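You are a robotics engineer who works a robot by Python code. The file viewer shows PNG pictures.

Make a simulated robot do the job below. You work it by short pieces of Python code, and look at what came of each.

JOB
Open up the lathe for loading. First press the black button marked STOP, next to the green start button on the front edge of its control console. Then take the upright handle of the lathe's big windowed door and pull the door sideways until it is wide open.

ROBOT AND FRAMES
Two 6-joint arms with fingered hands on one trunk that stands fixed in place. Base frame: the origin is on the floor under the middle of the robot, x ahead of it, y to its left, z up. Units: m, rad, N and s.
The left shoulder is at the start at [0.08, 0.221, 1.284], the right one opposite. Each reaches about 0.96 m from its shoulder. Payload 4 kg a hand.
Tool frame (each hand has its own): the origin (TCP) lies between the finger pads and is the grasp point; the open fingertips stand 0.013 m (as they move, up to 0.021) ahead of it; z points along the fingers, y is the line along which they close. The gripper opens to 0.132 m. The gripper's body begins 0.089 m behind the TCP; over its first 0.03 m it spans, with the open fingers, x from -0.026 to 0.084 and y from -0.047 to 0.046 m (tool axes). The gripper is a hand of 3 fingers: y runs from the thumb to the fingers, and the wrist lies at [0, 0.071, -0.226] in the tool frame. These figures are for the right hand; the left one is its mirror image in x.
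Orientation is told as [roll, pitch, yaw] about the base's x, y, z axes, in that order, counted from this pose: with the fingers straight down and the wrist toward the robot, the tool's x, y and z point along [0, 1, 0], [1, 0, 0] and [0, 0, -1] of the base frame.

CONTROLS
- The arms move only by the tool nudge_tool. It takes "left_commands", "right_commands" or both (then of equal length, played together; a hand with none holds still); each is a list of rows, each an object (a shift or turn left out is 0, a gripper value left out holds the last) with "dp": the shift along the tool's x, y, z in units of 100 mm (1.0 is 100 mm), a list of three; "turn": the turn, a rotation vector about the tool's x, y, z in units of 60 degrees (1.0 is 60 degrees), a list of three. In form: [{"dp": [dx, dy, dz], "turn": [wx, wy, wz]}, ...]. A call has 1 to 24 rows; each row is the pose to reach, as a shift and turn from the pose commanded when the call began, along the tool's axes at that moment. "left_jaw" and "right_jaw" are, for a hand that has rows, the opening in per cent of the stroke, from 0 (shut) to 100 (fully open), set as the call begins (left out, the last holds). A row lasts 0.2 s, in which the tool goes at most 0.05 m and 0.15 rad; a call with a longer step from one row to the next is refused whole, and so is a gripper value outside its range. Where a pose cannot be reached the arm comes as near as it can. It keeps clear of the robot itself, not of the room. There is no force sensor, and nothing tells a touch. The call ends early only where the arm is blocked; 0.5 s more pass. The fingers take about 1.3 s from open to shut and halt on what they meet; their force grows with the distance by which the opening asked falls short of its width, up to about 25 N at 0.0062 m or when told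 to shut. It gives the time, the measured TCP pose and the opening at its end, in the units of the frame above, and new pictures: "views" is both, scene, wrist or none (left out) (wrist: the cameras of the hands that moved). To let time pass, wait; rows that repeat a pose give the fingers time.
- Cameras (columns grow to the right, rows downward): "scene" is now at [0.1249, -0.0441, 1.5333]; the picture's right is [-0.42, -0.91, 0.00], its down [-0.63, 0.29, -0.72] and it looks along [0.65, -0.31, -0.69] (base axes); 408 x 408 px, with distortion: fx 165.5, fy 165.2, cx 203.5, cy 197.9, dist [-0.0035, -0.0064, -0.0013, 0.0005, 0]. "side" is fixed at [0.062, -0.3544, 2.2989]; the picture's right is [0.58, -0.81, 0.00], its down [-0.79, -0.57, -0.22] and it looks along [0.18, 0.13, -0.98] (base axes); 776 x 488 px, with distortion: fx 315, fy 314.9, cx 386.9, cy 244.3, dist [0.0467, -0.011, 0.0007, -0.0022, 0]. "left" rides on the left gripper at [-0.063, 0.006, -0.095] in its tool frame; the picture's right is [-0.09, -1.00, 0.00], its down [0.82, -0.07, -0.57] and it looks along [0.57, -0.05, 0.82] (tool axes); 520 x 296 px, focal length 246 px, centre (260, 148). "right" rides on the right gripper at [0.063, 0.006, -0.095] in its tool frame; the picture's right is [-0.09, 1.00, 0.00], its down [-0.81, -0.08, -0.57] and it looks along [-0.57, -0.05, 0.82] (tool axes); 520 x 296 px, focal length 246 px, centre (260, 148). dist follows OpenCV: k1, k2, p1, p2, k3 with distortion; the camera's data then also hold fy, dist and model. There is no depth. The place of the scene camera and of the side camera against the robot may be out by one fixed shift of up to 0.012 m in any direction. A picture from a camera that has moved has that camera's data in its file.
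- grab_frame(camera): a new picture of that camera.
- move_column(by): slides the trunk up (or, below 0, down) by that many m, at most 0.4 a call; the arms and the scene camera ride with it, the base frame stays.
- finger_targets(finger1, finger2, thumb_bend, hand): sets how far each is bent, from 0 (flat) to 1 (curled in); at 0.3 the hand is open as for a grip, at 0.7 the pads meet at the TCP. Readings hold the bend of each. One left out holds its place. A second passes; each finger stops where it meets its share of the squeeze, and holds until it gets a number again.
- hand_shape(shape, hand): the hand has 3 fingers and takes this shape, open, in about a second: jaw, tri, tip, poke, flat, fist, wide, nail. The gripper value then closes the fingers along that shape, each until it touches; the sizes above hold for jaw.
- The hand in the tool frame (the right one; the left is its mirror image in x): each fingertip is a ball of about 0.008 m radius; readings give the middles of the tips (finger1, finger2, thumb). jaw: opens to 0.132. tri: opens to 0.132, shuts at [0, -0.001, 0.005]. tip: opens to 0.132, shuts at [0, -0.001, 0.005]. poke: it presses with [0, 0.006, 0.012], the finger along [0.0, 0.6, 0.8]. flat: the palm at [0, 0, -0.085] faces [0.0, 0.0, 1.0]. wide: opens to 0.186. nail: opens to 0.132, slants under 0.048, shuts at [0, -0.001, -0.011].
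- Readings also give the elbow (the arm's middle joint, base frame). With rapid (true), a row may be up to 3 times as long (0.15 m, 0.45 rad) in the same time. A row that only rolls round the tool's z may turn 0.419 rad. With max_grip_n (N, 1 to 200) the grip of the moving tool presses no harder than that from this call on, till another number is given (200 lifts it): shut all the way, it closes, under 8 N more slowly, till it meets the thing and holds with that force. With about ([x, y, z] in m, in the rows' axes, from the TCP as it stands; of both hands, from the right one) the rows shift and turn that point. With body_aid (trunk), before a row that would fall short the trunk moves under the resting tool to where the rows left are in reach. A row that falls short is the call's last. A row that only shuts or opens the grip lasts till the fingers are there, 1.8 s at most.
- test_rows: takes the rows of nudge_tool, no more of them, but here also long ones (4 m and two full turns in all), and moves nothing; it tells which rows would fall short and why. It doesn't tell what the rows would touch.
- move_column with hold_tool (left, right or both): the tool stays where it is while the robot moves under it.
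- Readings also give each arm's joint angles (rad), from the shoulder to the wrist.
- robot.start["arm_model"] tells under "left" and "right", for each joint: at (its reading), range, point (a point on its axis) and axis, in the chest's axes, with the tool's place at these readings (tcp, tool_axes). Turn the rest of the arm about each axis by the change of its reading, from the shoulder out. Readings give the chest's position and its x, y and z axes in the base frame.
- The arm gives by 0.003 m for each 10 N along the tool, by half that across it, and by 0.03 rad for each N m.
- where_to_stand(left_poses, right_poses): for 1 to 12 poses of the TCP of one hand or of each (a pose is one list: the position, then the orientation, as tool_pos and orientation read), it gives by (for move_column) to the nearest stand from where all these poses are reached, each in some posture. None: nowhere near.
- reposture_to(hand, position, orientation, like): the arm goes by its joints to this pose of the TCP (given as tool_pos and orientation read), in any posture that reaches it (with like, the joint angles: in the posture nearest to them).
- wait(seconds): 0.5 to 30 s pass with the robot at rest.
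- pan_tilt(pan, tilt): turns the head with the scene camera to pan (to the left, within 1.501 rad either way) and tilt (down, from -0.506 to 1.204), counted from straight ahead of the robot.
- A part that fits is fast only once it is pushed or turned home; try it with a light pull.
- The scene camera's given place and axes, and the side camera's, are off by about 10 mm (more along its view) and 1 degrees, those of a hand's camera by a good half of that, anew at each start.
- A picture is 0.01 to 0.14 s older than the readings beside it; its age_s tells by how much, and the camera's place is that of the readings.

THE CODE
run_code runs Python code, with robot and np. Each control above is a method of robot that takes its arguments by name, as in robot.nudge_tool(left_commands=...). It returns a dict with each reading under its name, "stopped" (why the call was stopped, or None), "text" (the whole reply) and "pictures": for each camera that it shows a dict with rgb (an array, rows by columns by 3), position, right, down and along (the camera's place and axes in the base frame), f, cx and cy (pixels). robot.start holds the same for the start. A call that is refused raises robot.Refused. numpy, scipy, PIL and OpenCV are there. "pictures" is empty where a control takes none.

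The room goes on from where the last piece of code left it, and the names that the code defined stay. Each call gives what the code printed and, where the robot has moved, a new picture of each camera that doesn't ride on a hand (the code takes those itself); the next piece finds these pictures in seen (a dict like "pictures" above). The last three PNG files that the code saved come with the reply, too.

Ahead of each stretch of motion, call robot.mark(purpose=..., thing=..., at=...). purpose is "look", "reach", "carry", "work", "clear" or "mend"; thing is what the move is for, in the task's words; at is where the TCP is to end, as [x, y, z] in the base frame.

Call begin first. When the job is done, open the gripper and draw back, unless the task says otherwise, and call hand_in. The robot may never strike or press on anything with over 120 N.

Request:
begin()

```text
The code runs in /workdir/runs/start0.
t: 0.0
left_tool_pos: [0.2826, 0.4284, 0.711]
left_orientation: [0.376, -0.34, -0.067]
left_grip_width: 0.1319
left_shape: jaw
left_bend: [0.3, 0.3, 0.3]
left_fingertips: [[-0.0122, 0.074, 0.0052], [0.012, 0.0731, 0.0049], [-0.0004, -0.0748, 0.0046]]
left_joint angles: [0.578, -0.412, 0.0, 2.117, -0.476, -1.817, -0.546]
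left_elbow: [-0.0173, 0.1595, 0.9242]
right_tool_pos: [0.238, -0.3393, 1.3465]
right_orientation: [-0.001, 0.003, 0.001]
right_grip_width: 0.1318
right_shape: jaw
right_bend: [0.3, 0.3, 0.3]
right_fingertips: [[0.0119, 0.0738, 0.0049], [-0.0117, 0.0737, 0.005], [0.0, -0.0745, 0.0036]]
right_joint angles: [0.478, 1.381, 0.0, 2.229, 0.335, 2.009, -0.229]
right_elbow: [0.4128, -0.3949, 1.2507]
trunk travel left (down, up): [-0.537, 0.303]
chest position: [0.0021, -0.0007, 1.285]
chest axes: [[1.0, -0.0002, -0.0016], [0.0002, 1.0, 0.0006], [0.0016, -0.0006, 1.0]]
head pan, tilt: [-0.438, 0.761]
at 0 s; pictures: scene, side
```

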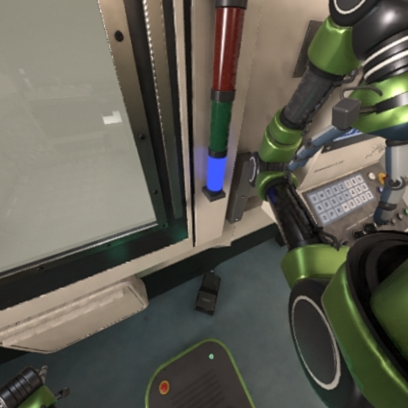

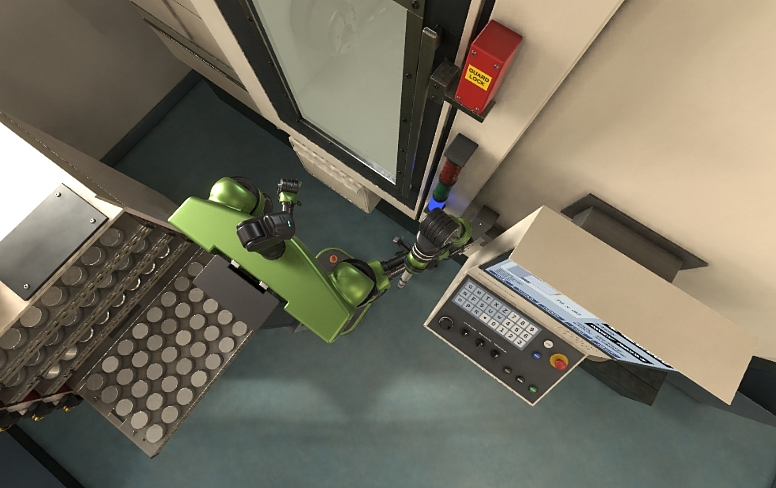

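```python
import numpy as np, cv2, json
from PIL import Image
s=robot.start
print(s.keys())
for k,v in s.items():
    if k not in('pictures','text'): print(k,v)
for k,p in s['pictures'].items():
    print(k,{a:b for a,b in p.items() if a!='rgb'})
def save(rgb,name,box=None,z=3):
    im=Image.fromarray(np.asarray(rgb).astype(np.uint8))
    if box: im=im.crop(box)
    im=im.resize((int(im.width*z),int(im.height*z)),Image.LANCZOS); im.save(name)
save(s['pictures']['side']['rgb'],'a.png',(410,230,630,420),5)
save(s['pictures']['side']['rgb'],'b.png',(330,0,550,240),4)
save(s['pictures']['scene']['rgb'],'c.png',None,2.5)
```

```text
dict_keys(['stopped', 'text', 't', 'left_tool_pos', 'left_orientation', 'left_grip_width', 'left_shape', 'left_bend', 'left_fingertips', 'left_joint angles', 'left_elbow', 'right_tool_pos', 'right_orientation', 'right_grip_width', 'right_shape', 'right_bend', 'right_fingertips', 'right_joint angles', 'right_elbow', 'trunk travel left (down, up)', 'chest position', 'chest axes', 'head pan, tilt', 'pictures', 'arm_model'])
stopped None
t 0.0
left_tool_pos [0.2826, 0.4284, 0.711]
left_orientation [0.376, -0.34, -0.067]
left_grip_width 0.1319
left_shape jaw
left_bend [0.3, 0.3, 0.3]
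left_fingertips [[-0.0122, 0.074, 0.0052], [0.012, 0.0731, 0.0049], [-0.0004, -0.0748, 0.0046]]
left_joint angles [0.578, -0.412, 0.0, 2.117, -0.476, -1.817, -0.546]
left_elbow [-0.0173, 0.1595, 0.9242]
right_tool_pos [0.238, -0.3393, 1.3465]
right_orientation [-0.001, 0.003, 0.001]
right_grip_width 0.1318
right_shape jaw
right_bend [0.3, 0.3, 0.3]
right_fingertips [[0.0119, 0.0738, 0.0049], [-0.0117, 0.0737, 0.005], [0.0, -0.0745, 0.0036]]
right_joint angles [0.478, 1.381, 0.0, 2.229, 0.335, 2.009, -0.229]
right_elbow [0.4128, -0.3949, 1.2507]
trunk travel left (down, up) [-0.537, 0.303]
chest position [0.0021, -0.0007, 1.285]
chest axes [[1.0, -0.0002, -0.0016], [0.0002, 1.0, 0.0006], [0.0016, -0.0006, 1.0]]
head pan, tilt [-0.438, 0.761]
arm_model {'left': {'at': [0.57823, -0.41103, 0.0, 2.11674, -0.47578, -1.81636, -0.54629], 'range': [[-1.8675, 1.8675], [-1.15192, 2.16421], [0.0, 0.0], [0.03491, 2.56563], [-2.86234, 2.86234], [-2.00713, 2.00713], [-3.00197, 3.00197]], 'point': [[0.0777, 0.2216, 0.1037], [0.0779, 0.2216, 0.0001], [0.0404, 0.1969, -0.103], [-0.0179, 0.1585, -0.3589], [0.0773, 0.2205, -0.3817], [0.2702, 0.3465, -0.3501], [0.246, 0.3677, -0.4123]], 'axis': [[-0.0016, 0.0006, 1.0], [0.5465, -0.8375, 0.0014], [0.0, 0.0, 0.0], [0.5465, -0.8375, 0.0014], [-0.8296, -0.5416, -0.1355], [0.5381, -0.711, -0.4526], [0.346, -0.3034, 0.8878]], 'slides': [False, False, False, False, False, False, False], 'tcp': [0.2798, 0.4284, -0.5717], 'tool_axes': [[-0.0606, 0.9371, 0.3438], [0.9396, -0.0627, 0.3364], [0.3368, 0.3434, -0.8767]]}, 'right': {'at': [0.47822, 1.38056, 0.0, 2.22896, 0.33545, 2.00818, -0.22916], 'range': [[-1.8675, 1.8675], [-1.15192, 2.16421], [0.0, 0.0], [0.03491, 2.56563], [-2.86234, 2.86234], [-2.00713, 2.00713], [-3.00197, 3.00197]], 'point': [[0.0777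, -0.22, 0.104], [0.0779, -0.2201, 0.0004], [0.176, -0.271, -0.0207], [0.4112, -0.3929, -0.0326], [0.3973, -0.3857, 0.0822], [0.3038, -0.3373, 0.2896], [0.2587, -0.3374, 0.236]], 'axis': [[0.0016, -0.0006, -1.0], [-0.4603, -0.8878, -0.0002], [0.0, 0.0, 0.0], [-0.4603, -0.8878, -0.0002], [-0.402, 0.2081, 0.8917], [-0.1741, -0.9734, 0.1488], [-0.6441, -0.0017, -0.7649]], 'slides': [False, False, False, False, False, False, False], 'tcp': [0.2327, -0.3378, 0.0641], 'tool_axes': [[0.0003, 1.0, -0.0025], [1.0, -0.0003, -0.0017], [-0.0017, -0.0025, -1.0]]}}
scene {'position': array([ 0.1249, -0.0441,  1.5333]), 'right': array([-4.237e-01, -9.058e-01,  2.000e-04]), 'down': array([-0.626 ,  0.2927, -0.7228]), 'along': array([ 0.6547, -0.3063, -0.6911]), 'f': 165.5, 'cx': 203.5, 'cy': 197.9, 'fy': 165.2, 'dist': array([-0.0035, -0.0064, -0.0013,  0.0005,  0.    ]), 'model': 'radial', 'age_s': 0.037}
right {'position': array([ 0.2412, -0.2748,  1.4428]), 'right': array([ 0.9956, -0.0927, -0.0045]), 'down': array([-0.0732, -0.8145,  0.5756]), 'along': array([-0.057 , -0.5728, -0.8177]), 'f': 246.0, 'cx': 260.0, 'cy': 148.0, 'age_s': 0.025}
left {'position': array([0.2599, 0.334 , 0.775 ]), 'right': array([-0.931 , -0.0226, -0.3645]), 'down': array([-0.3117,  0.5696,  0.7605]), 'along': array([ 0.1903,  0.8216, -0.5373]), 'f': 246.0, 'cx': 260.0, 'cy': 148.0, 'age_s': 0.016}
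side {'position': array([ 0.062 , -0.3544,  2.2989]), 'right': array([ 0.5837, -0.812 ,  0.    ]), 'down': array([-0.7921, -0.5695, -0.2197]), 'along': array([ 0.1784,  0.1283, -0.9756]), 'f': 315.0, 'cx': 386.9, 'cy': 244.3, 'fy': 314.9, 'dist': array([ 0.0467, -0.011 ,  0.0007, -0.0022,  0.    ]), 'model': 'radial', 'age_s': 0.022}
at 0 s; pictures: a.png, b.png, c.png
```

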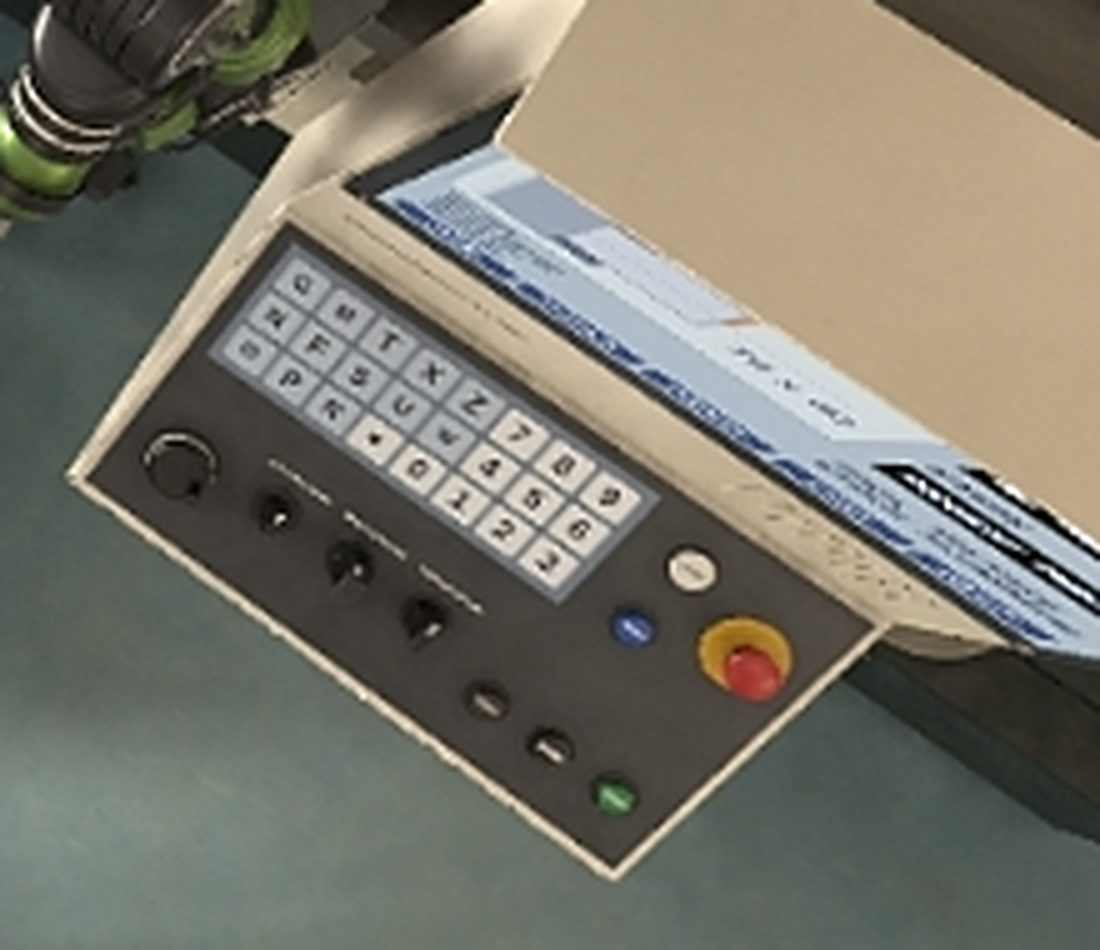

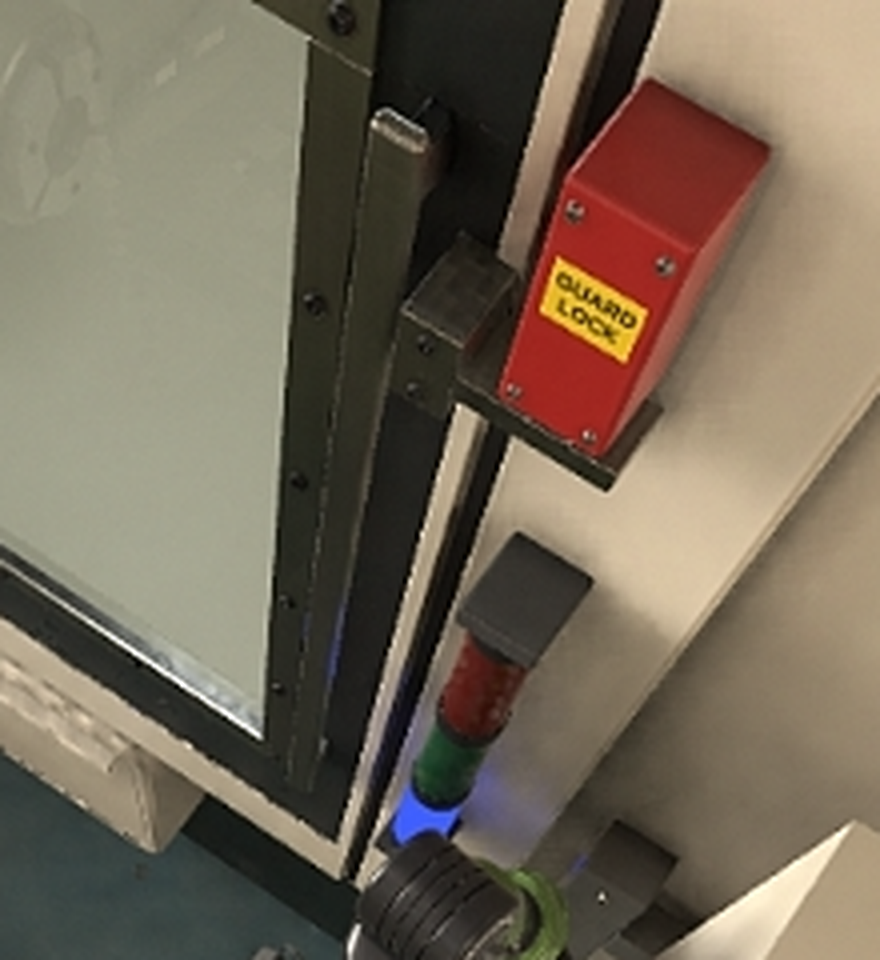

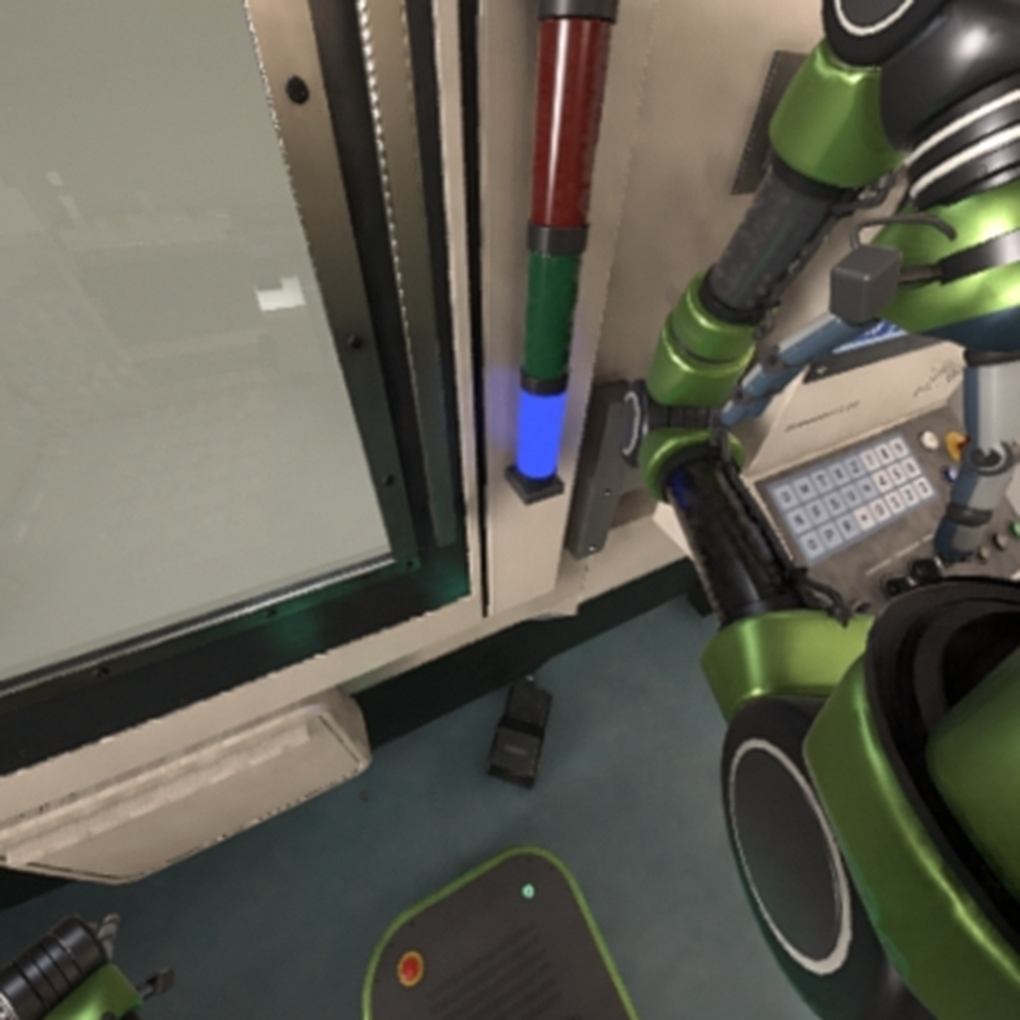

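```python
save(s['pictures']['right']['rgb'],'a.png',None,2.5)
save(s['pictures']['left']['rgb'],'b.png',None,2)
save(s['pictures']['side']['rgb'],'c.png',None,2)
print(s['text'])
```

```text
t: 0.0
left_tool_pos: [0.2826, 0.4284, 0.711]
left_orientation: [0.376, -0.34, -0.067]
left_grip_width: 0.1319
left_shape: jaw
left_bend: [0.3, 0.3, 0.3]
left_fingertips: [[-0.0122, 0.074, 0.0052], [0.012, 0.0731, 0.0049], [-0.0004, -0.0748, 0.0046]]
left_joint angles: [0.578, -0.412, 0.0, 2.117, -0.476, -1.817, -0.546]
left_elbow: [-0.0173, 0.1595, 0.9242]
right_tool_pos: [0.238, -0.3393, 1.3465]
right_orientation: [-0.001, 0.003, 0.001]
right_grip_width: 0.1318
right_shape: jaw
right_bend: [0.3, 0.3, 0.3]
right_fingertips: [[0.0119, 0.0738, 0.0049], [-0.0117, 0.0737, 0.005], [0.0, -0.0745, 0.0036]]
right_joint angles: [0.478, 1.381, 0.0, 2.229, 0.335, 2.009, -0.229]
right_elbow: [0.4128, -0.3949, 1.2507]
trunk travel left (down, up): [-0.537, 0.303]
chest position: [0.0021, -0.0007, 1.285]
chest axes: [[1.0, -0.0002, -0.0016], [0.0002, 1.0, 0.0006], [0.0016, -0.0006, 1.0]]
head pan, tilt: [-0.438, 0.761]
at 0 s; pictures: a.png, b.png, c.png
```

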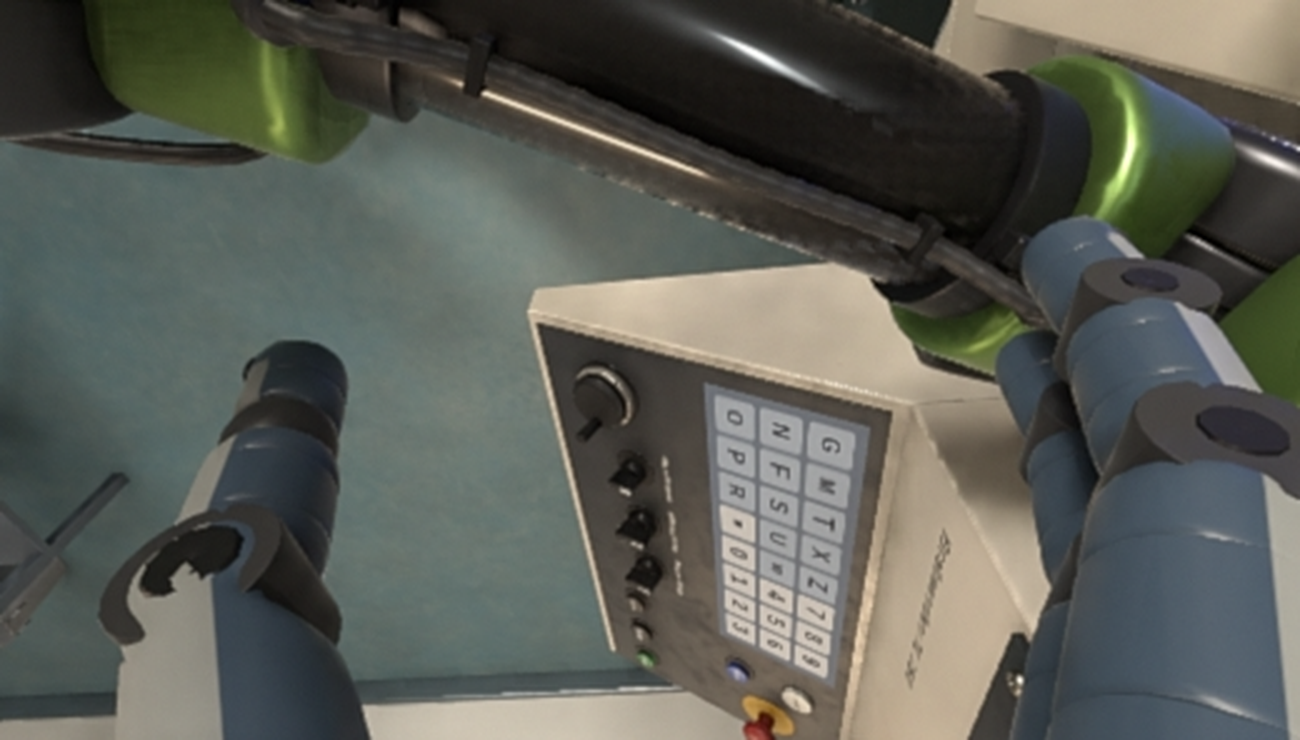

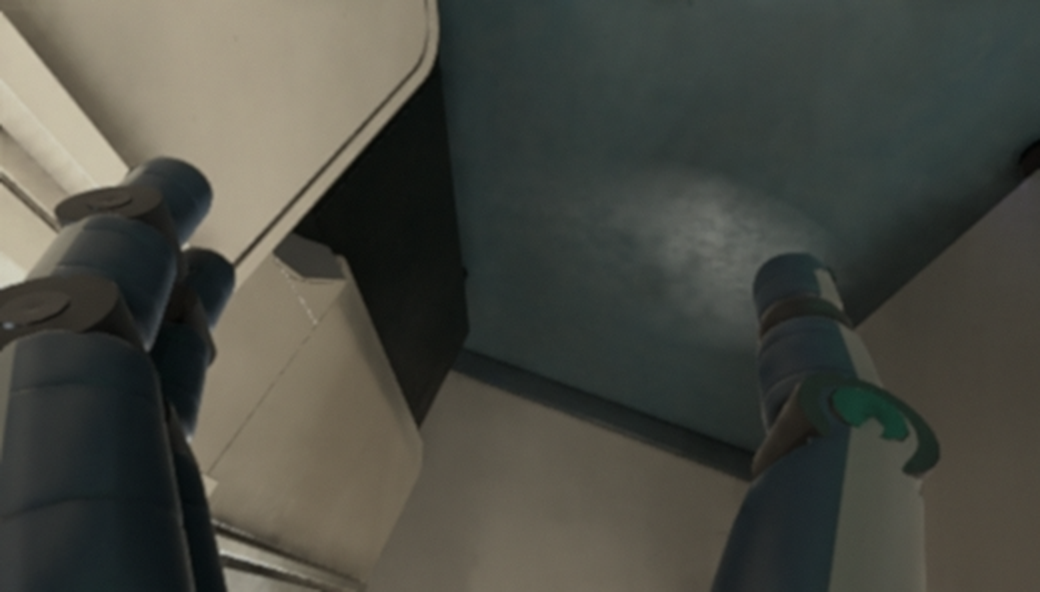

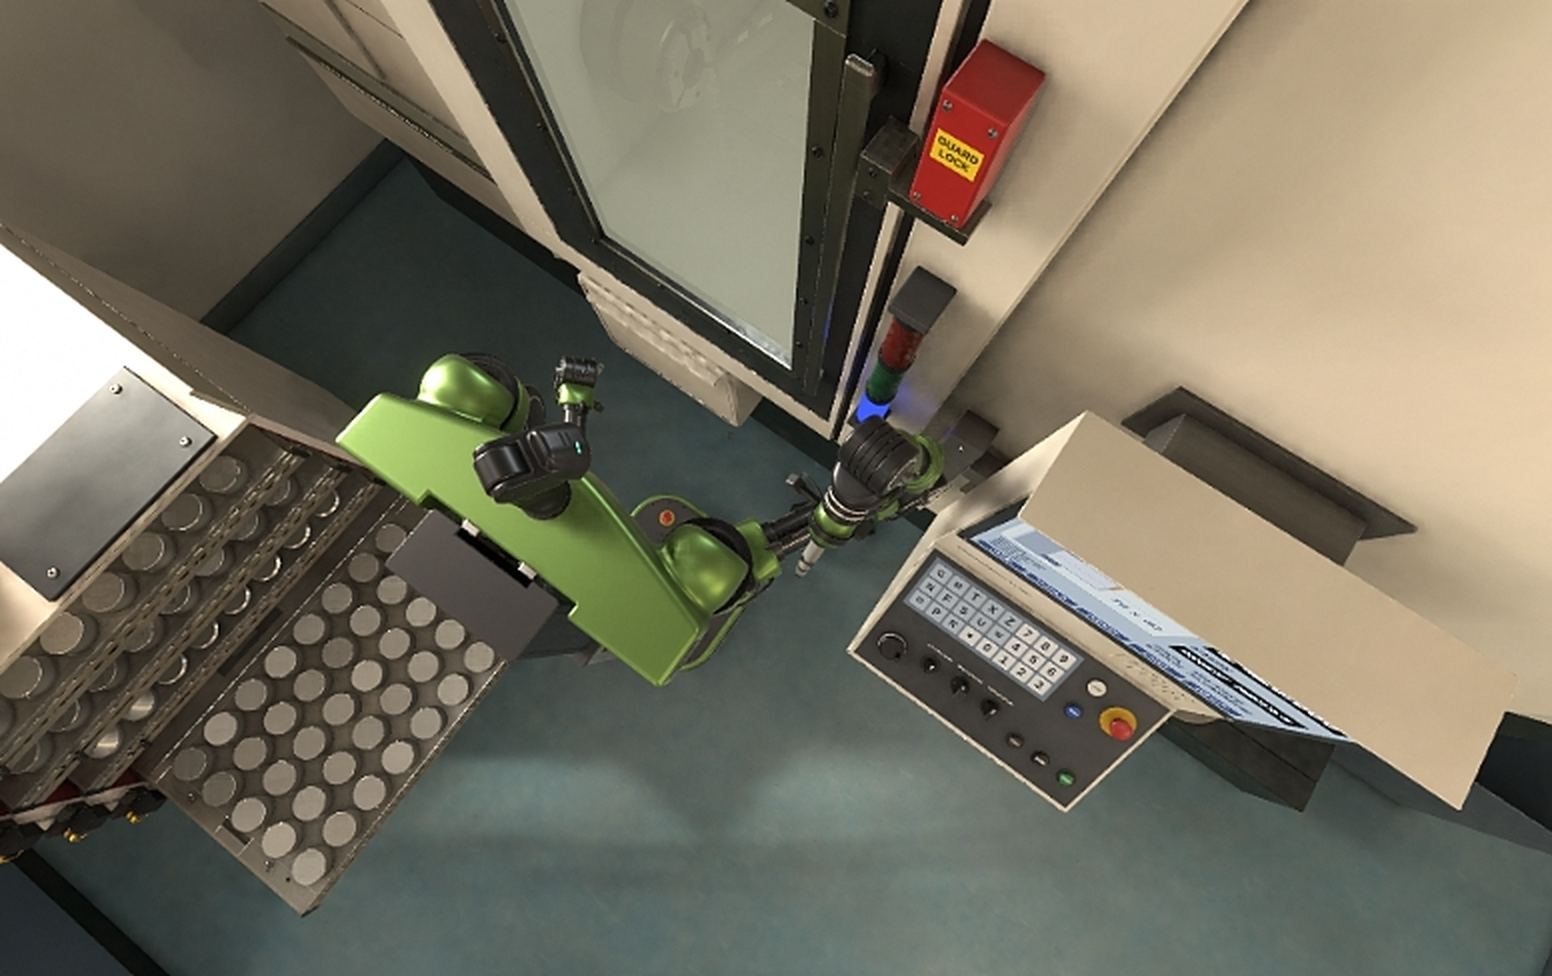

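```python
from scipy.spatial.transform import Rotation as Rot
def ray(p,u,v):
    K=np.array([[p['f'],0,p['cx']],[0,p.get('fy',p['f']),p['cy']],[0,0,1.]])
    d=np.array(p.get('dist',np.zeros(5)),float)
    x,y=cv2.undistortPoints(np.array([[[u,v]]],float),K,d)[0,0]
    r=x*np.array(p['right'])+y*np.array(p['down'])+np.array(p['along'])
    return np.array(p['position'],float),r/np.linalg.norm(r)
def proj(p,X):
    X=np.atleast_2d(np.array(X,float))-p['position']
    c=np.stack([X@p['right'],X@p['down'],X@p['along']],1)
    K=np.array([[p['f'],0,p['cx']],[0,p.get('fy',p['f']),p['cy']],[0,0,1.]])
    d=np.array(p.get('dist',np.zeros(5)),float)
    return cv2.projectPoints(c,np.zeros(3),np.zeros(3),K,d)[0][:,0]
def tri(*obs):
    A=np.zeros((3,3));b=np.zeros(3);rs=[]
    for p,u,v in obs:
        o,r=ray(p,u,v);M=np.eye(3)-np.outer(r,r);A+=M;b+=M@o;rs.append((o,M))
    X=np.linalg.solve(A,b)
    return X,[round(float(np.linalg.norm(M@(X-o))),4) for o,M in rs]
def onplane(p,u,v,n,d):
    o,r=ray(p,u,v);n=np.array(n,float);t=(d-n@o)/(n@r);return o+t*r
P0=s['pictures']
np.set_printoptions(precision=4,suppress=True)
sd=lambda x,y:(P0['side'],410+x/5-.5,230+y/5-.5)
rt=lambda x,y:(P0['right'],x/2.5-.5,y/2.5-.5)
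sc=lambda x,y:(P0['scene'],x/2.5-.5,y/2.5-.5)
pts={'green':[sd(614,796),rt(647,659),sc(1017,529)],
'stop':[sd(550,746),rt(641,632),sc(1000,541)],
'blk2':[sd(487,699),rt(636,600),sc(984,554)],
'blue':[sd(633,628),rt(737,671),sc(951,474)],
'white':[sd(693,569),rt(795,700),sc(930,439)],
'G':[sd(300,284),rt(832,440),sc(785,497)],
'O':[sd(248,349),rt(735,417),sc(811,546)],
'9':[sd(610,496),rt(811,661),sc(897,447)],
'3':[sd(547,560),rt(739,629),sc(923,490)],
'FL':[sd(70,478),rt(531,310)],
'FR':[sd(614,880),rt(614,650)],
'BL':[sd(285,207),rt(893,408),sc(757,484)],
}
X={}
for k,o in pts.items():
    X[k],e=tri(*o);print(k,X[k],e)
```

```text
green [ 0.1687 -0.9283  1.0643] [0.007, 0.0056, 0.0019]
stop [ 0.1686 -0.8748  1.0646] [0.0051, 0.0046, 0.0015]
blk2 [ 0.168  -0.8229  1.063 ] [0.0039, 0.0048, 0.0011]
blue [ 0.2659 -0.8568  1.124 ] [0.0063, 0.0027, 0.0036]
white [ 0.3171 -0.8571  1.1548] [0.005, 0.0016, 0.0039]
G [ 0.3234 -0.5351  1.1585] [0.0051, 0.0033, 0.0017]
O [ 0.2674 -0.5372  1.1231] [0.0037, 0.0049, 0.0018]
9 [ 0.3264 -0.7872  1.1563] [0.0058, 0.0021, 0.0037]
3 [ 0.2681 -0.7875  1.1208] [0.0038, 0.0041, 0.0018]
FL [ 0.1206 -0.4954  1.0284] [0.0061, 0.0061]
FR [ 0.122  -0.975   1.0245] [0.0068, 0.0068]
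BL [ 0.3506 -0.4955  1.1797] [0.003, 0.0012, 0.0042]
at 0 s; pictures: none, as the robot has not moved
```

```python
sb=lambda x,y:(P0['side'],330+x/4-.5,y/4-.5)
s2=lambda x,y:(P0['side'],x/2-.5,y/2-.5)
pts={'hbot':[sb(298,790),sc(446,545)],
'bolt2':[sb(298,482),sc(296,90)],
'bolt3':[sb(287,602),sc(354,341)],
'bolt4':[sb(278,688),sc(389,480)],
'wincorner':[sb(264,740),sc(395,562)],
'doorcorner':[sb(335,838),sc(470,595)],
'lampblue':[sb(425,815),sc(541,430)],
'chute':[s2(740,425),sc(368,765)],
}
for k,o in pts.items():
    X[k],e=tri(*o);print(k,X[k],e)
save(P0['scene']['rgb'],'a.png',(100,0,260,260),4.5)
save(P0['side']['rgb'],'b.png',(380,0,480,110),9)
save(P0['side']['rgb'],'c.png',(370,110,470,230),9)
```

```text
hbot [ 0.4936 -0.1273  1.0805] [0.0094, 0.0094]
bolt2 [ 0.5101 -0.0828  1.5375] [0.0078, 0.0078]
bolt3 [ 0.5143 -0.0798  1.3736] [0.0089, 0.0089]
bolt4 [ 0.5208 -0.0764  1.2016] [0.0072, 0.0072]
wincorner [ 0.5334 -0.0563  1.0351] [0.0092, 0.0092]
doorcorner [ 0.544  -0.1628  0.8614] [0.0055, 0.0055]
lampblue [ 0.4847 -0.2626  1.2398] [0.0085, 0.0085]
chute [0.5919 0.1873 0.1134] [0.0131, 0.0131]
at 0 s; pictures: a.png, b.png, c.png
```

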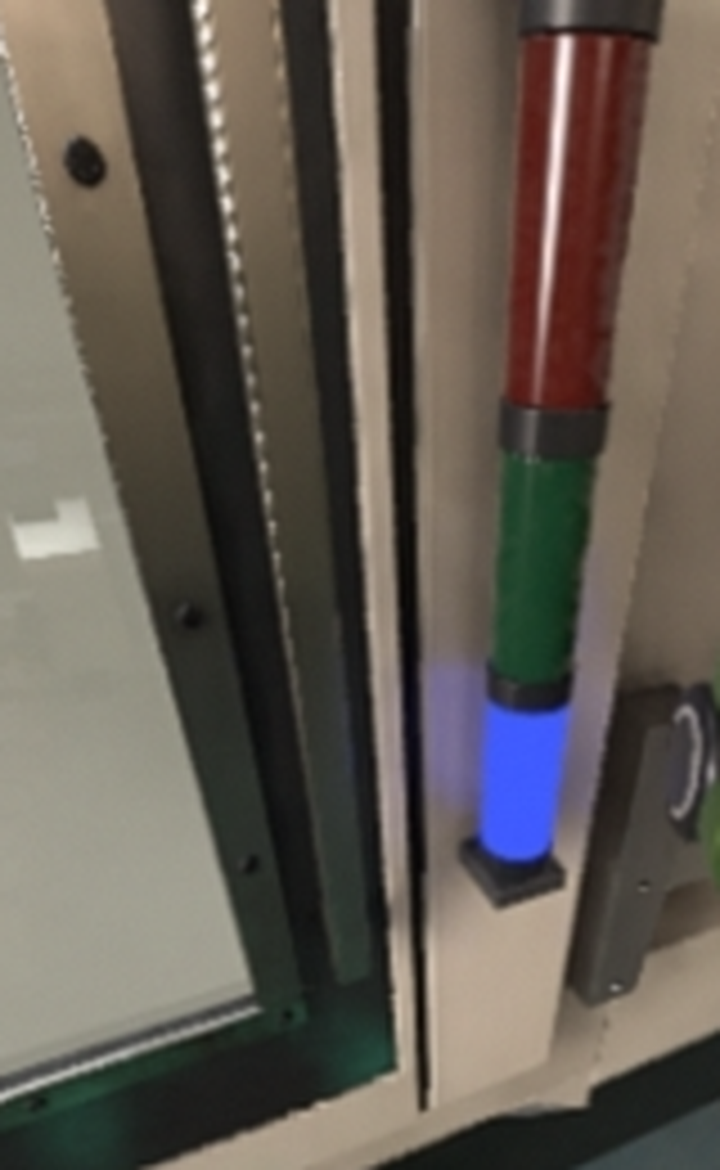

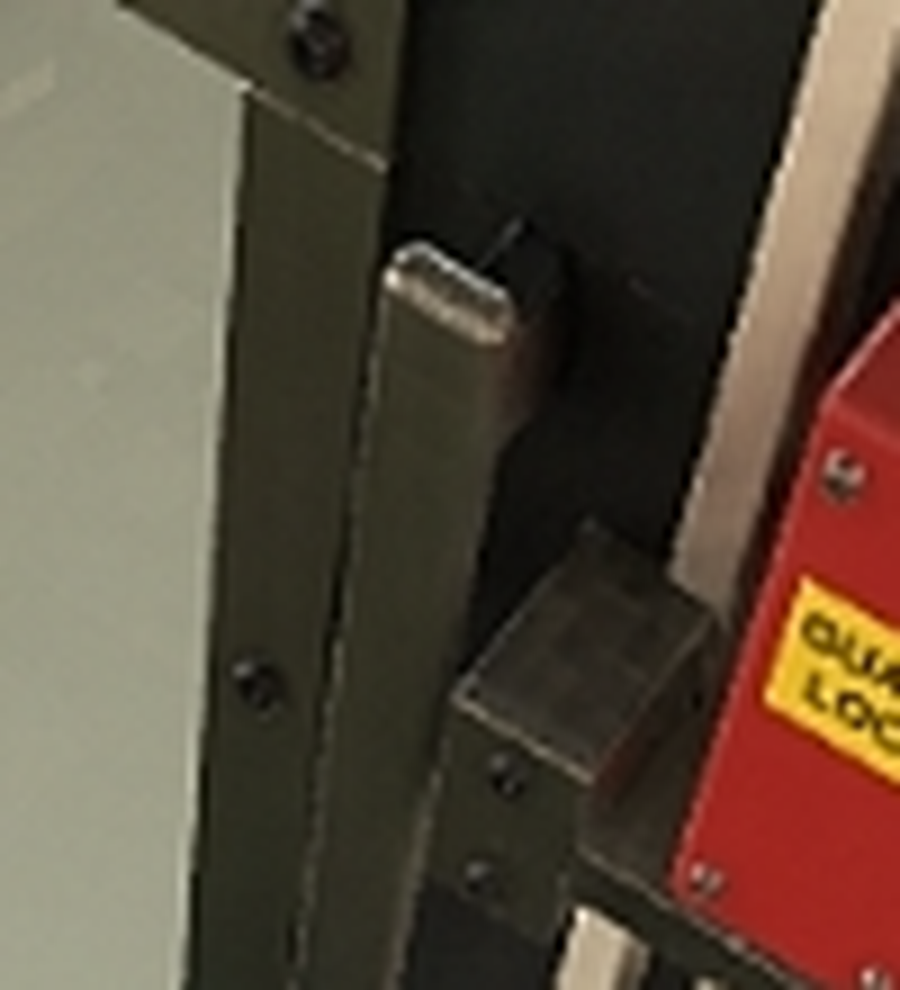

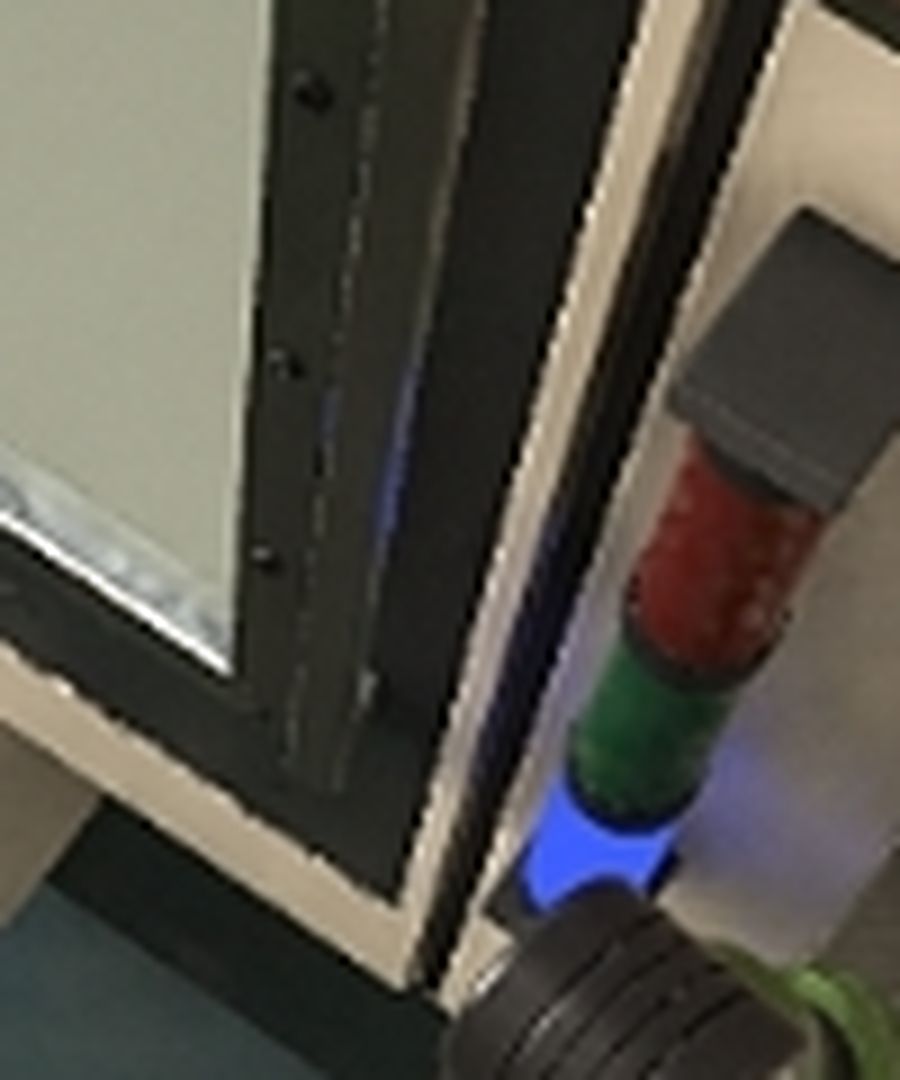

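```python
for nm,q in {'topFL':(1020,515),'topBL':(1085,411),'scrBL':(958,535),'panelBL':(934,543),'FL':(848,651)}.items():
    print(nm,onplane(*s2(*q),[0,1,0],-0.490))
for nm,q in {'topFR':(1460,806),'topBR':(1515,680)}.items():
    print(nm,onplane(*s2(*q),[0,1,0],-0.975))
AM=s['arm_model']
def fk(side,q,chest):
    m=AM[side];R=np.eye(3);t=np.zeros(3);pts=[]
    for i in range(7):
        p=np.array(m['point'][i]);a=np.array(m['axis'][i])
        pts.append(R@p+t)
        if np.linalg.norm(a)<.5: continue
        Ri=Rot.from_rotvec(a/np.linalg.norm(a)*(q[i]-m['at'][i])).as_matrix()
        t=t+R@(p-Ri@p);R=R@Ri
    tcp=R@np.array(m['tcp'])+t
    Rt=R@np.array(m['tool_axes']).T
    return np.array(pts)+chest,tcp+chest,Rt
R0=np.array([[0,1,0],[1,0,0],[0,0,-1.]]).T
def o2R(o): return Rot.from_euler('xyz',o).as_matrix()@R0
def R2o(R): return Rot.from_matrix(R@R0.T).as_euler('xyz')
ch=np.array(s['chest position'])
for sdn in('left','right'):
    p,t,R=fk(sdn,s[sdn+'_joint angles'],ch);print(p,t,R2o(R),s[sdn+'_tool_pos'],s[sdn+'_orientation'])
from scipy.optimize import least_squares
idx=[0,1,3,4,5,6]
def ik(side,pos,R,q0,chest):
    rg=np.array(AM[side]['range'])[idx]
    def f(x):
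        q=np.zeros(7);q[idx]=x
        _,t,Rt=fk(side,q,chest)
        return np.r_[t-pos,0.3*Rot.from_matrix(Rt@R.T).as_rotvec()]
    x0=np.clip(np.array(q0)[idx],rg[:,0]+1e-4,rg[:,1]-1e-4)
    r=least_squares(f,x0,bounds=(rg[:,0],rg[:,1]))
    q=np.zeros(7);q[idx]=r.x
    return q,np.linalg.norm(r.fun)
```

```text
topFL [ 0.3038 -0.49    1.6607]
topBL [ 0.4469 -0.49    1.6491]
scrBL [ 0.3281 -0.49    1.3918]
panelBL [ 0.3433 -0.49    1.2179]
FL [ 0.1154 -0.49    1.0417]
topFR [ 0.316 -0.975  1.627]
topBR [ 0.4576 -0.975   1.6254]
[[ 0.0798  0.2209  1.3887]
 [ 0.08    0.2209  1.2851]
 [ 0.0424  0.1962  1.182 ]
 [-0.0161  0.1576  0.9262]
 [ 0.0791  0.2196  0.9033]
 [ 0.272   0.3456  0.9348]
 [ 0.2478  0.3667  0.8726]] [0.2814 0.4274 0.7131] [ 0.3732 -0.3421 -0.0661] [0.2826, 0.4284, 0.711] [0.376, -0.34, -0.067]
[[ 0.0798 -0.2207  1.389 ]
 [ 0.08   -0.2208  1.2854]
 [ 0.1781 -0.2717  1.2643]
 [ 0.4134 -0.3935  1.2526]
 [ 0.3994 -0.3863  1.3674]
 [ 0.3058 -0.3379  1.5747]
 [ 0.2608 -0.338   1.521 ]] [ 0.235  -0.3384  1.3491] [-0.0028  0.0004 -0.0005] [0.238, -0.3393, 1.3465] [-0.001, 0.003, 0.001]
at 0 s; pictures: none, as the robot has not moved
```

```python
print(tri(sd(342,187),sc(803,382),rt(1018,633)))
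nrm=np.array([-0.545,0,0.838]);nrm/=np.linalg.norm(nrm)
B=X['stop'].copy()
ftool=np.array([0,.6,.8]);ptool=np.array([0,.006,.012])
def box_d(P,lo,hi):
    d=np.maximum(np.maximum(np.array(lo)-P,P-np.array(hi)),0);return np.linalg.norm(d,axis=-1)
def env_d(P):
    d1=box_d(P,[0.30,-1.0,1.15],[0.47,-0.485,1.66])
    dz=(P-np.array([0.12,0,1.035]))@nrm-0.04
    d2=np.maximum(box_d(P,[0.11,-0.98,0.85],[0.47,-0.485,1.25]),dz)
    d3=0.51-P[:,0]
    d4=np.hypot(P[:,0]-0.485,P[:,1]+0.262)-0.04
    return np.stack([d1,d2,d3,d4],1)
def body(side,q,chest):
    p,t,R=fk(side,q,chest);L=[]
    def seg(a,b,r,nm):
        for u in np.linspace(0,1,6):L.append((a+(b-a)*u,r,nm))
    seg(p[2],p[3],.06,'upper');seg(p[3],p[4],.06,'elbow');seg(p[4],p[5],.05,'fore');seg(p[5],p[6],.06,'wrist')
    seg(p[6],t+R@[0,0,-.1],.055,'hand')
    sg=1 if side=='right' else -1
    L.append((t+R@[sg*.063,.006,-.1],.03,'cam'))
    return L
def clear(side,q,chest):
    L=body(side,q,chest);P=np.array([l[0] for l in L]);r=np.array([l[1] for l in L])
    D=env_d(P)-r[:,None];i,j=np.unravel_index(D.argmin(),D.shape)
    return round(float(D[i,j]),3),L[i][2],int(j)
q0=np.array(s['right_joint angles']);print(clear('right',q0,ch))
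def Rpress(spin,f=-nrm):
    # finger along f, spun about it from the yaw-0 pose
    Ra=Rot.align_vectors([f],[R0@ftool])[0].as_matrix()@R0
    return Rot.from_rotvec(f*spin).as_matrix()@Ra
for dz in(0.15,0.25):
  c=ch+[0,0,dz]
  for spin in np.radians([-150,-120,-90,-60,-30,0,30,60]):
    R=Rpress(spin);pos=B-R@ptool
    best=None
    for g in([1.3,1.0,0,1.0,0.3,1.0,0],[1.3,1.0,0,1.0,1.3,1.0,-1],[1.3,1.0,0,1.0,-1,1.0,1],[1.3,1.0,0,1.0,0,-1.0,0]):
        q,e=ik('right',pos,R,g,c)
        if e<1e-3 and (best is None or np.abs(q-q0).sum()<np.abs(best-q0).sum()):best=q
    if best is not None: print(dz,round(np.degrees(spin)),best,clear('right',best,c),'toolz',R[:,2],'toolx',R[:,0])
    else: print(dz,round(np.degrees(spin)),None)
```

```text
(array([ 0.3546, -0.4982,  1.3139]), [0.0046, 0.0038, 0.0031])
(0.031, 'upper', 0)
0.15 -150 [ 1.8094  0.5581  0.      1.0128 -1.2883  1.2905 -1.3641] (-0.004, 'hand', 1) toolz [ 0.8718 -0.3    -0.3874] toolx [-0.4192 -0.866  -0.2726]
0.15 -120 [ 1.7255  0.3102  0.      1.512  -1.7451  0.7289 -0.7824] (-0.004, 'hand', 1) toolz [ 0.6877 -0.5196 -0.5071] toolx [-0.726  -0.5    -0.4722]
0.15 -90 [ 1.5581  0.2593  0.      1.7423  0.1891 -0.633  -2.7291] (-0.029, 'elbow', 1) toolz [ 0.4362 -0.6    -0.6706] toolx [-0.8383  0.     -0.5452]
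0.15 -60 [1.3926 0.3941 0.     1.7067 2.642  1.1132 1.0402] (-0.033, 'elbow', 1) toolz [ 0.1847 -0.5196 -0.8342] toolx [-0.726   0.5    -0.4722]
0.15 -30 [1.3124 0.6424 0.     1.4095 2.3813 1.5868 1.2981] (-0.012, 'elbow', 1) toolz [ 0.0006 -0.3    -0.9539] toolx [-0.4192  0.866  -0.2726]
0.15 0 [1.3179 0.9839 0.     0.8059 2.3515 1.9033 1.5967] (-0.009, 'wrist', 0) toolz [-0.0668  0.     -0.9978] toolx [0. 1. 0.]
0.15 30 None
0.15 60 None
0.25 -150 [ 1.8097  0.7639  0.      0.3276 -1.194   1.4488 -1.8265] (-0.004, 'hand', 1) toolz [ 0.8718 -0.3    -0.3874] toolx [-0.4192 -0.866  -0.2726]
0.25 -120 [ 1.7258  0.3116  0.      1.2183 -1.413   0.7267 -1.2238] (-0.004, 'hand', 1) toolz [ 0.6877 -0.5196 -0.5071] toolx [-0.726  -0.5    -0.4722]
0.25 -90 [ 1.5584  0.2108  0.      1.5123  0.3196 -0.3629 -2.8761] (-0.004, 'hand', 1) toolz [ 0.4362 -0.6    -0.6706] toolx [-0.8383  0.     -0.5452]
0.25 -60 [1.3929 0.3177 0.     1.5178 2.5535 0.8856 1.2029] (-0.004, 'hand', 1) toolz [ 0.1847 -0.5196 -0.8342] toolx [-0.726   0.5    -0.4722]
0.25 -30 [1.3127 0.5696 0.     1.2353 2.3688 1.4083 1.4695] (-0.004, 'hand', 1) toolz [ 0.0006 -0.3    -0.9539] toolx [-0.4192  0.866  -0.2726]
0.25 0 [1.3181 1.0198 0.     0.4425 2.4012 1.6658 1.8283] (-0.009, 'wrist', 0) toolz [-0.0668  0.     -0.9978] toolx [0. 1. 0.]
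0.25 30 None
0.25 60 None
at 0 s; pictures: none, as the robot has not moved
```

```python
def Rgrip(sign,yaw=0,pitch=0):
    z=np.array([1.,0,0]);y=np.array([0,sign,0.]);x=np.cross(y,z)
    return Rot.from_euler('z',yaw).as_matrix()@Rot.from_euler('y',pitch).as_matrix()@np.stack([x,y,z],1)
qL0=np.array(s['left_joint angles'])
c=ch+[0,0,.25]
for sign in(1,-1):
  for zg in(1.2,1.3):
    print('sign',sign,'z',zg,'toolx',Rgrip(sign)[:,0])
    sols=[]
    for g in([-1,0,0,1.8,0,-1,0],[-1,0,0,1.8,1.5,1,0],[-1,0,0,1.8,-1.5,1,0],[-1,0,0,1.8,1.5,-1,0],[-1,0,0,1.8,-1.5,-1,0],[-1,0,0,1.8,0,1,2],[-1,0,0,1.8,0,-1,-2]):
        q,e=ik('left',np.array([.48,-.13,zg]),Rgrip(sign),g,c)
        if e<1e-3 and not any(np.allclose(q,a,atol=.02) for a in sols):sols.append(q)
    for q in sols:
        print(' start')
        for i,y in enumerate(np.arange(-.13,.63,.025)):
            q,e=ik('left',np.array([.48,y,zg]),Rgrip(sign),q,c)
            if i%5==0: print('   ',round(y,2),q.round(2),round(e,3),fk('left',q,c)[0][3].round(2))
```

```text
sign 1 z 1.2 toolx [ 0.  0. -1.]
 start
    -0.13 [-1.01 -0.13  0.    1.93 -0.96 -0.39  2.49] 0.0 [0.07 0.23 1.16]
    -0.01 [-0.73 -0.4   0.    2.15 -0.16 -0.19  1.73] 0.0 [-0.    0.29  1.17]
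    0.12 [-0.17 -0.56  0.    2.25  1.37 -0.54  0.23] 0.0 [-0.08  0.25  1.2 ]
    0.24 [ 0.5  -0.5   0.    2.22  1.51 -1.2   0.16] 0.0 [-0.05  0.15  1.19]
    0.37 [ 0.9  -0.27  0.    2.05  1.58 -1.6   0.22] 0.0 [0.04 0.17 1.16]
    0.49 [ 1.1   0.02  0.    1.78  1.62 -1.8   0.23] 0.0 [0.1  0.26 1.16]
    0.62 [ 1.22  0.33  0.    1.37  1.62 -1.91  0.14] 0.0 [0.13 0.37 1.19]
 start
    -0.13 [-1.01 -0.13  0.    1.93  2.18  0.39 -0.65] 0.0 [0.07 0.23 1.16]
    -0.01 [-0.74 -0.4   0.    2.15  2.86  0.19 -1.3 ] 0.003 [-0.    0.29  1.17]
    0.12 [-0.56 -0.57  0.    2.22  2.86  0.05 -1.29] 0.057 [-0.06  0.31  1.2 ]
    0.24 [ 0.5  -0.5   0.    2.22  1.51 -1.2   0.16] 0.0 [-0.05  0.15  1.19]
    0.37 [ 0.9  -0.27  0.    2.05  1.58 -1.6   0.22] 0.0 [0.04 0.17 1.16]
    0.49 [ 1.1   0.02  0.    1.78  1.62 -1.8   0.23] 0.0 [0.1  0.26 1.16]
    0.62 [ 1.22  0.33  0.    1.37  1.62 -1.91  0.14] 0.0 [0.13 0.37 1.19]
sign 1 z 1.3 toolx [ 0.  0. -1.]
 start
    -0.13 [-1.01 -0.06  0.    2.16 -0.57 -0.61  2.06] 0.0 [0.09 0.21 1.16]
    -0.01 [-0.73 -0.33  0.    2.4  -0.06 -0.51  1.62] 0.0 [0.02 0.28 1.17]
    0.12 [-0.17 -0.51  0.    2.52  0.94 -0.67  0.75] 0.0 [-0.07  0.25  1.19]
    0.24 [ 0.5  -0.44  0.    2.48  1.39 -1.24  0.5 ] 0.0 [-0.03  0.16  1.18]
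    0.37 [ 0.9  -0.19  0.    2.29  1.58 -1.6   0.53] 0.0 [0.06 0.19 1.16]
    0.49 [ 1.1   0.09  0.    2.    1.68 -1.77  0.53] 0.0 [0.11 0.28 1.16]
    0.62 [ 1.22  0.37  0.    1.6   1.71 -1.89  0.43] 0.0 [0.14 0.38 1.2 ]
 start
    -0.13 [-1.01 -0.06  0.    2.16  2.57  0.61 -1.09] 0.0 [0.09 0.21 1.16]
    -0.01 [-0.79 -0.32  0.    2.39  2.86  0.5  -1.33] 0.014 [0.02 0.28 1.17]
    0.12 [-0.63 -0.54  0.    2.49  2.86  0.36 -1.31] 0.066 [-0.05  0.31  1.19]
    0.24 [-0.44 -0.68  0.    2.53  2.86  0.23 -1.3 ] 0.132 [-0.11  0.31  1.22]
    0.37 [-0.23 -0.69  0.    2.49  2.86  0.14 -1.29] 0.208 [-0.12  0.27  1.22]
    0.49 [ 0.02 -0.55  0.    2.35  2.86  0.06 -1.26] 0.285 [-0.08  0.22  1.2 ]
    0.62 [ 1.22  0.37  0.    1.6   1.71 -1.89  0.43] 0.0 [0.14 0.38 1.2 ]
sign -1 z 1.2 toolx [0. 0. 1.]
 start
    -0.13 [-1.18  0.2   0.    1.55 -1.63 -1.87 -0.19] 0.0 [0.12 0.12 1.18]
    -0.01 [-1.04 -0.1   0.    1.9  -1.61 -1.73 -0.24] 0.0 [0.08 0.22 1.16]
    0.12 [-0.78 -0.37  0.    2.13 -1.55 -1.48 -0.19] 0.0 [0.01 0.29 1.17]
    0.24 [-0.26 -0.55  0.    2.24 -1.48 -0.96 -0.15] 0.0 [-0.08  0.26  1.2 ]
    0.37 [ 0.43 -0.52  0.    2.23 -1.12 -0.3  -0.48] 0.0 [-0.06  0.16  1.19]
    0.49 [ 0.86 -0.3   0.    2.08  0.68 -0.27 -2.23] 0.0 [0.03 0.16 1.17]
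    0.62 [ 1.08 -0.02  0.    1.82  1.06 -0.45 -2.59] 0.0 [0.09 0.25 1.16]
 start
    -0.13 [-1.18  0.2   0.    1.55  1.51  1.87  2.95] 0.0 [0.12 0.12 1.18]
    -0.01 [-1.04 -0.1   0.    1.9   1.53  1.73  2.91] 0.0 [0.08 0.22 1.16]
    0.12 [-0.78 -0.37  0.    2.13  1.59  1.48  2.95] 0.0 [0.01 0.29 1.17]
    0.24 [-0.26 -0.55  0.    2.24  1.66  0.96  2.99] 0.0 [-0.08  0.26  1.2 ]
    0.37 [ 0.42 -0.52  0.    2.23  2.03  0.31  2.67] 0.0 [-0.06  0.16  1.19]
    0.49 [ 0.74 -0.33  0.    2.08  2.86  0.16  1.85] 0.031 [0.02 0.16 1.17]
    0.62 [ 0.88 -0.11  0.    1.84  2.86  0.11  1.86] 0.073 [0.08 0.22 1.16]
sign -1 z 1.3 toolx [0. 0. 1.]
 start
    -0.13 [-1.18  0.26  0.    1.77 -1.71 -1.85 -0.48] 0.0 [0.13 0.1  1.18]
    -0.01 [-1.04 -0.02  0.    2.12 -1.65 -1.72 -0.54] 0.0 [0.1  0.2  1.16]
    0.12 [-0.78 -0.29  0.    2.38 -1.52 -1.49 -0.52] 0.0 [0.03 0.27 1.17]
    0.24 [-0.26 -0.5   0.    2.51 -1.28 -1.03 -0.53] 0.0 [-0.06  0.26  1.19]
    0.37 [ 0.42 -0.46  0.    2.49 -0.56 -0.53 -1.07] 0.0 [-0.04  0.17  1.18]
    0.49 [ 0.86 -0.23  0.    2.32  0.32 -0.55 -1.85] 0.0 [0.05 0.18 1.16]
    0.62 [ 1.08  0.05  0.    2.04  0.68 -0.64 -2.15] 0.0 [0.11 0.27 1.16]
 start
    -0.13 [-1.18  0.26  0.    1.77  1.43  1.85  2.66] 0.0 [0.13 0.1  1.18]
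    -0.01 [-1.04 -0.02  0.    2.12  1.49  1.72  2.6 ] 0.0 [0.1  0.2  1.16]
    0.12 [-0.78 -0.29  0.    2.38  1.62  1.49  2.63] 0.0 [0.03 0.27 1.17]
    0.24 [-0.26 -0.5   0.    2.51  1.86  1.03  2.61] 0.0 [-0.06  0.26  1.19]
    0.37 [ 0.42 -0.46  0.    2.49  2.58  0.53  2.07] 0.0 [-0.04  0.17  1.18]
    0.49 [ 0.69 -0.28  0.    2.33  2.86  0.47  1.82] 0.042 [0.03 0.18 1.16]
    0.62 [ 0.83 -0.06  0.    2.09  2.86  0.4   1.84] 0.086 [0.09 0.23 1.16]
at 0 s; pictures: none, as the robot has not moved
```

```python
robot.mark(purpose="reach",thing="black STOP button",at=[0.168,-0.875,1.065])
r=robot.move_column(by=0.25);print(r['stopped'])
r=robot.hand_shape(shape='poke',hand='right');print(r['text'])
last=r
g=robot.grab_frame(camera='right');P1r=g['pictures']['right']
save(P1r['rgb'],'a.png',None,2.5)
```

```text
None
t: 5.3
left_tool_pos: [0.2814, 0.4273, 0.9619]
left_orientation: [0.374, -0.338, -0.068]
left_grip_width: 0.1319
left_shape: jaw
left_bend: [0.3, 0.3, 0.3]
left_fingertips: [[-0.0122, 0.074, 0.0052], [0.012, 0.0731, 0.0049], [-0.0004, -0.0748, 0.0046]]
left_joint angles: [0.578, -0.412, 0.0, 2.117, -0.476, -1.817, -0.546]
left_elbow: [-0.0157, 0.1562, 1.1754]
right_tool_pos: [0.2359, -0.34, 1.5965]
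right_orientation: [0.001, 0.003, 0.001]
right_grip_width: 0.0
right_shape: poke
right_bend: [0.75, 0.75, 0.72]
right_fingertips: [[0.0119, 0.013, -0.0198], [-0.0126, 0.0127, -0.0199], [-0.0007, 0.0246, -0.012]]
right_joint angles: [0.478, 1.382, 0.0, 2.229, 0.335, 2.007, -0.23]
right_elbow: [0.4142, -0.3912, 1.5001]
trunk travel left (down, up): [-0.787, 0.053]
chest position: [0.0029, -0.0011, 1.5334]
chest axes: [[1.0, 0.0, -0.0016], [0.0, 1.0, 0.0006], [0.0016, -0.0006, 1.0]]
head pan, tilt: [-0.438, 0.761]
at 5 s; pictures: scene, side, a.png
```

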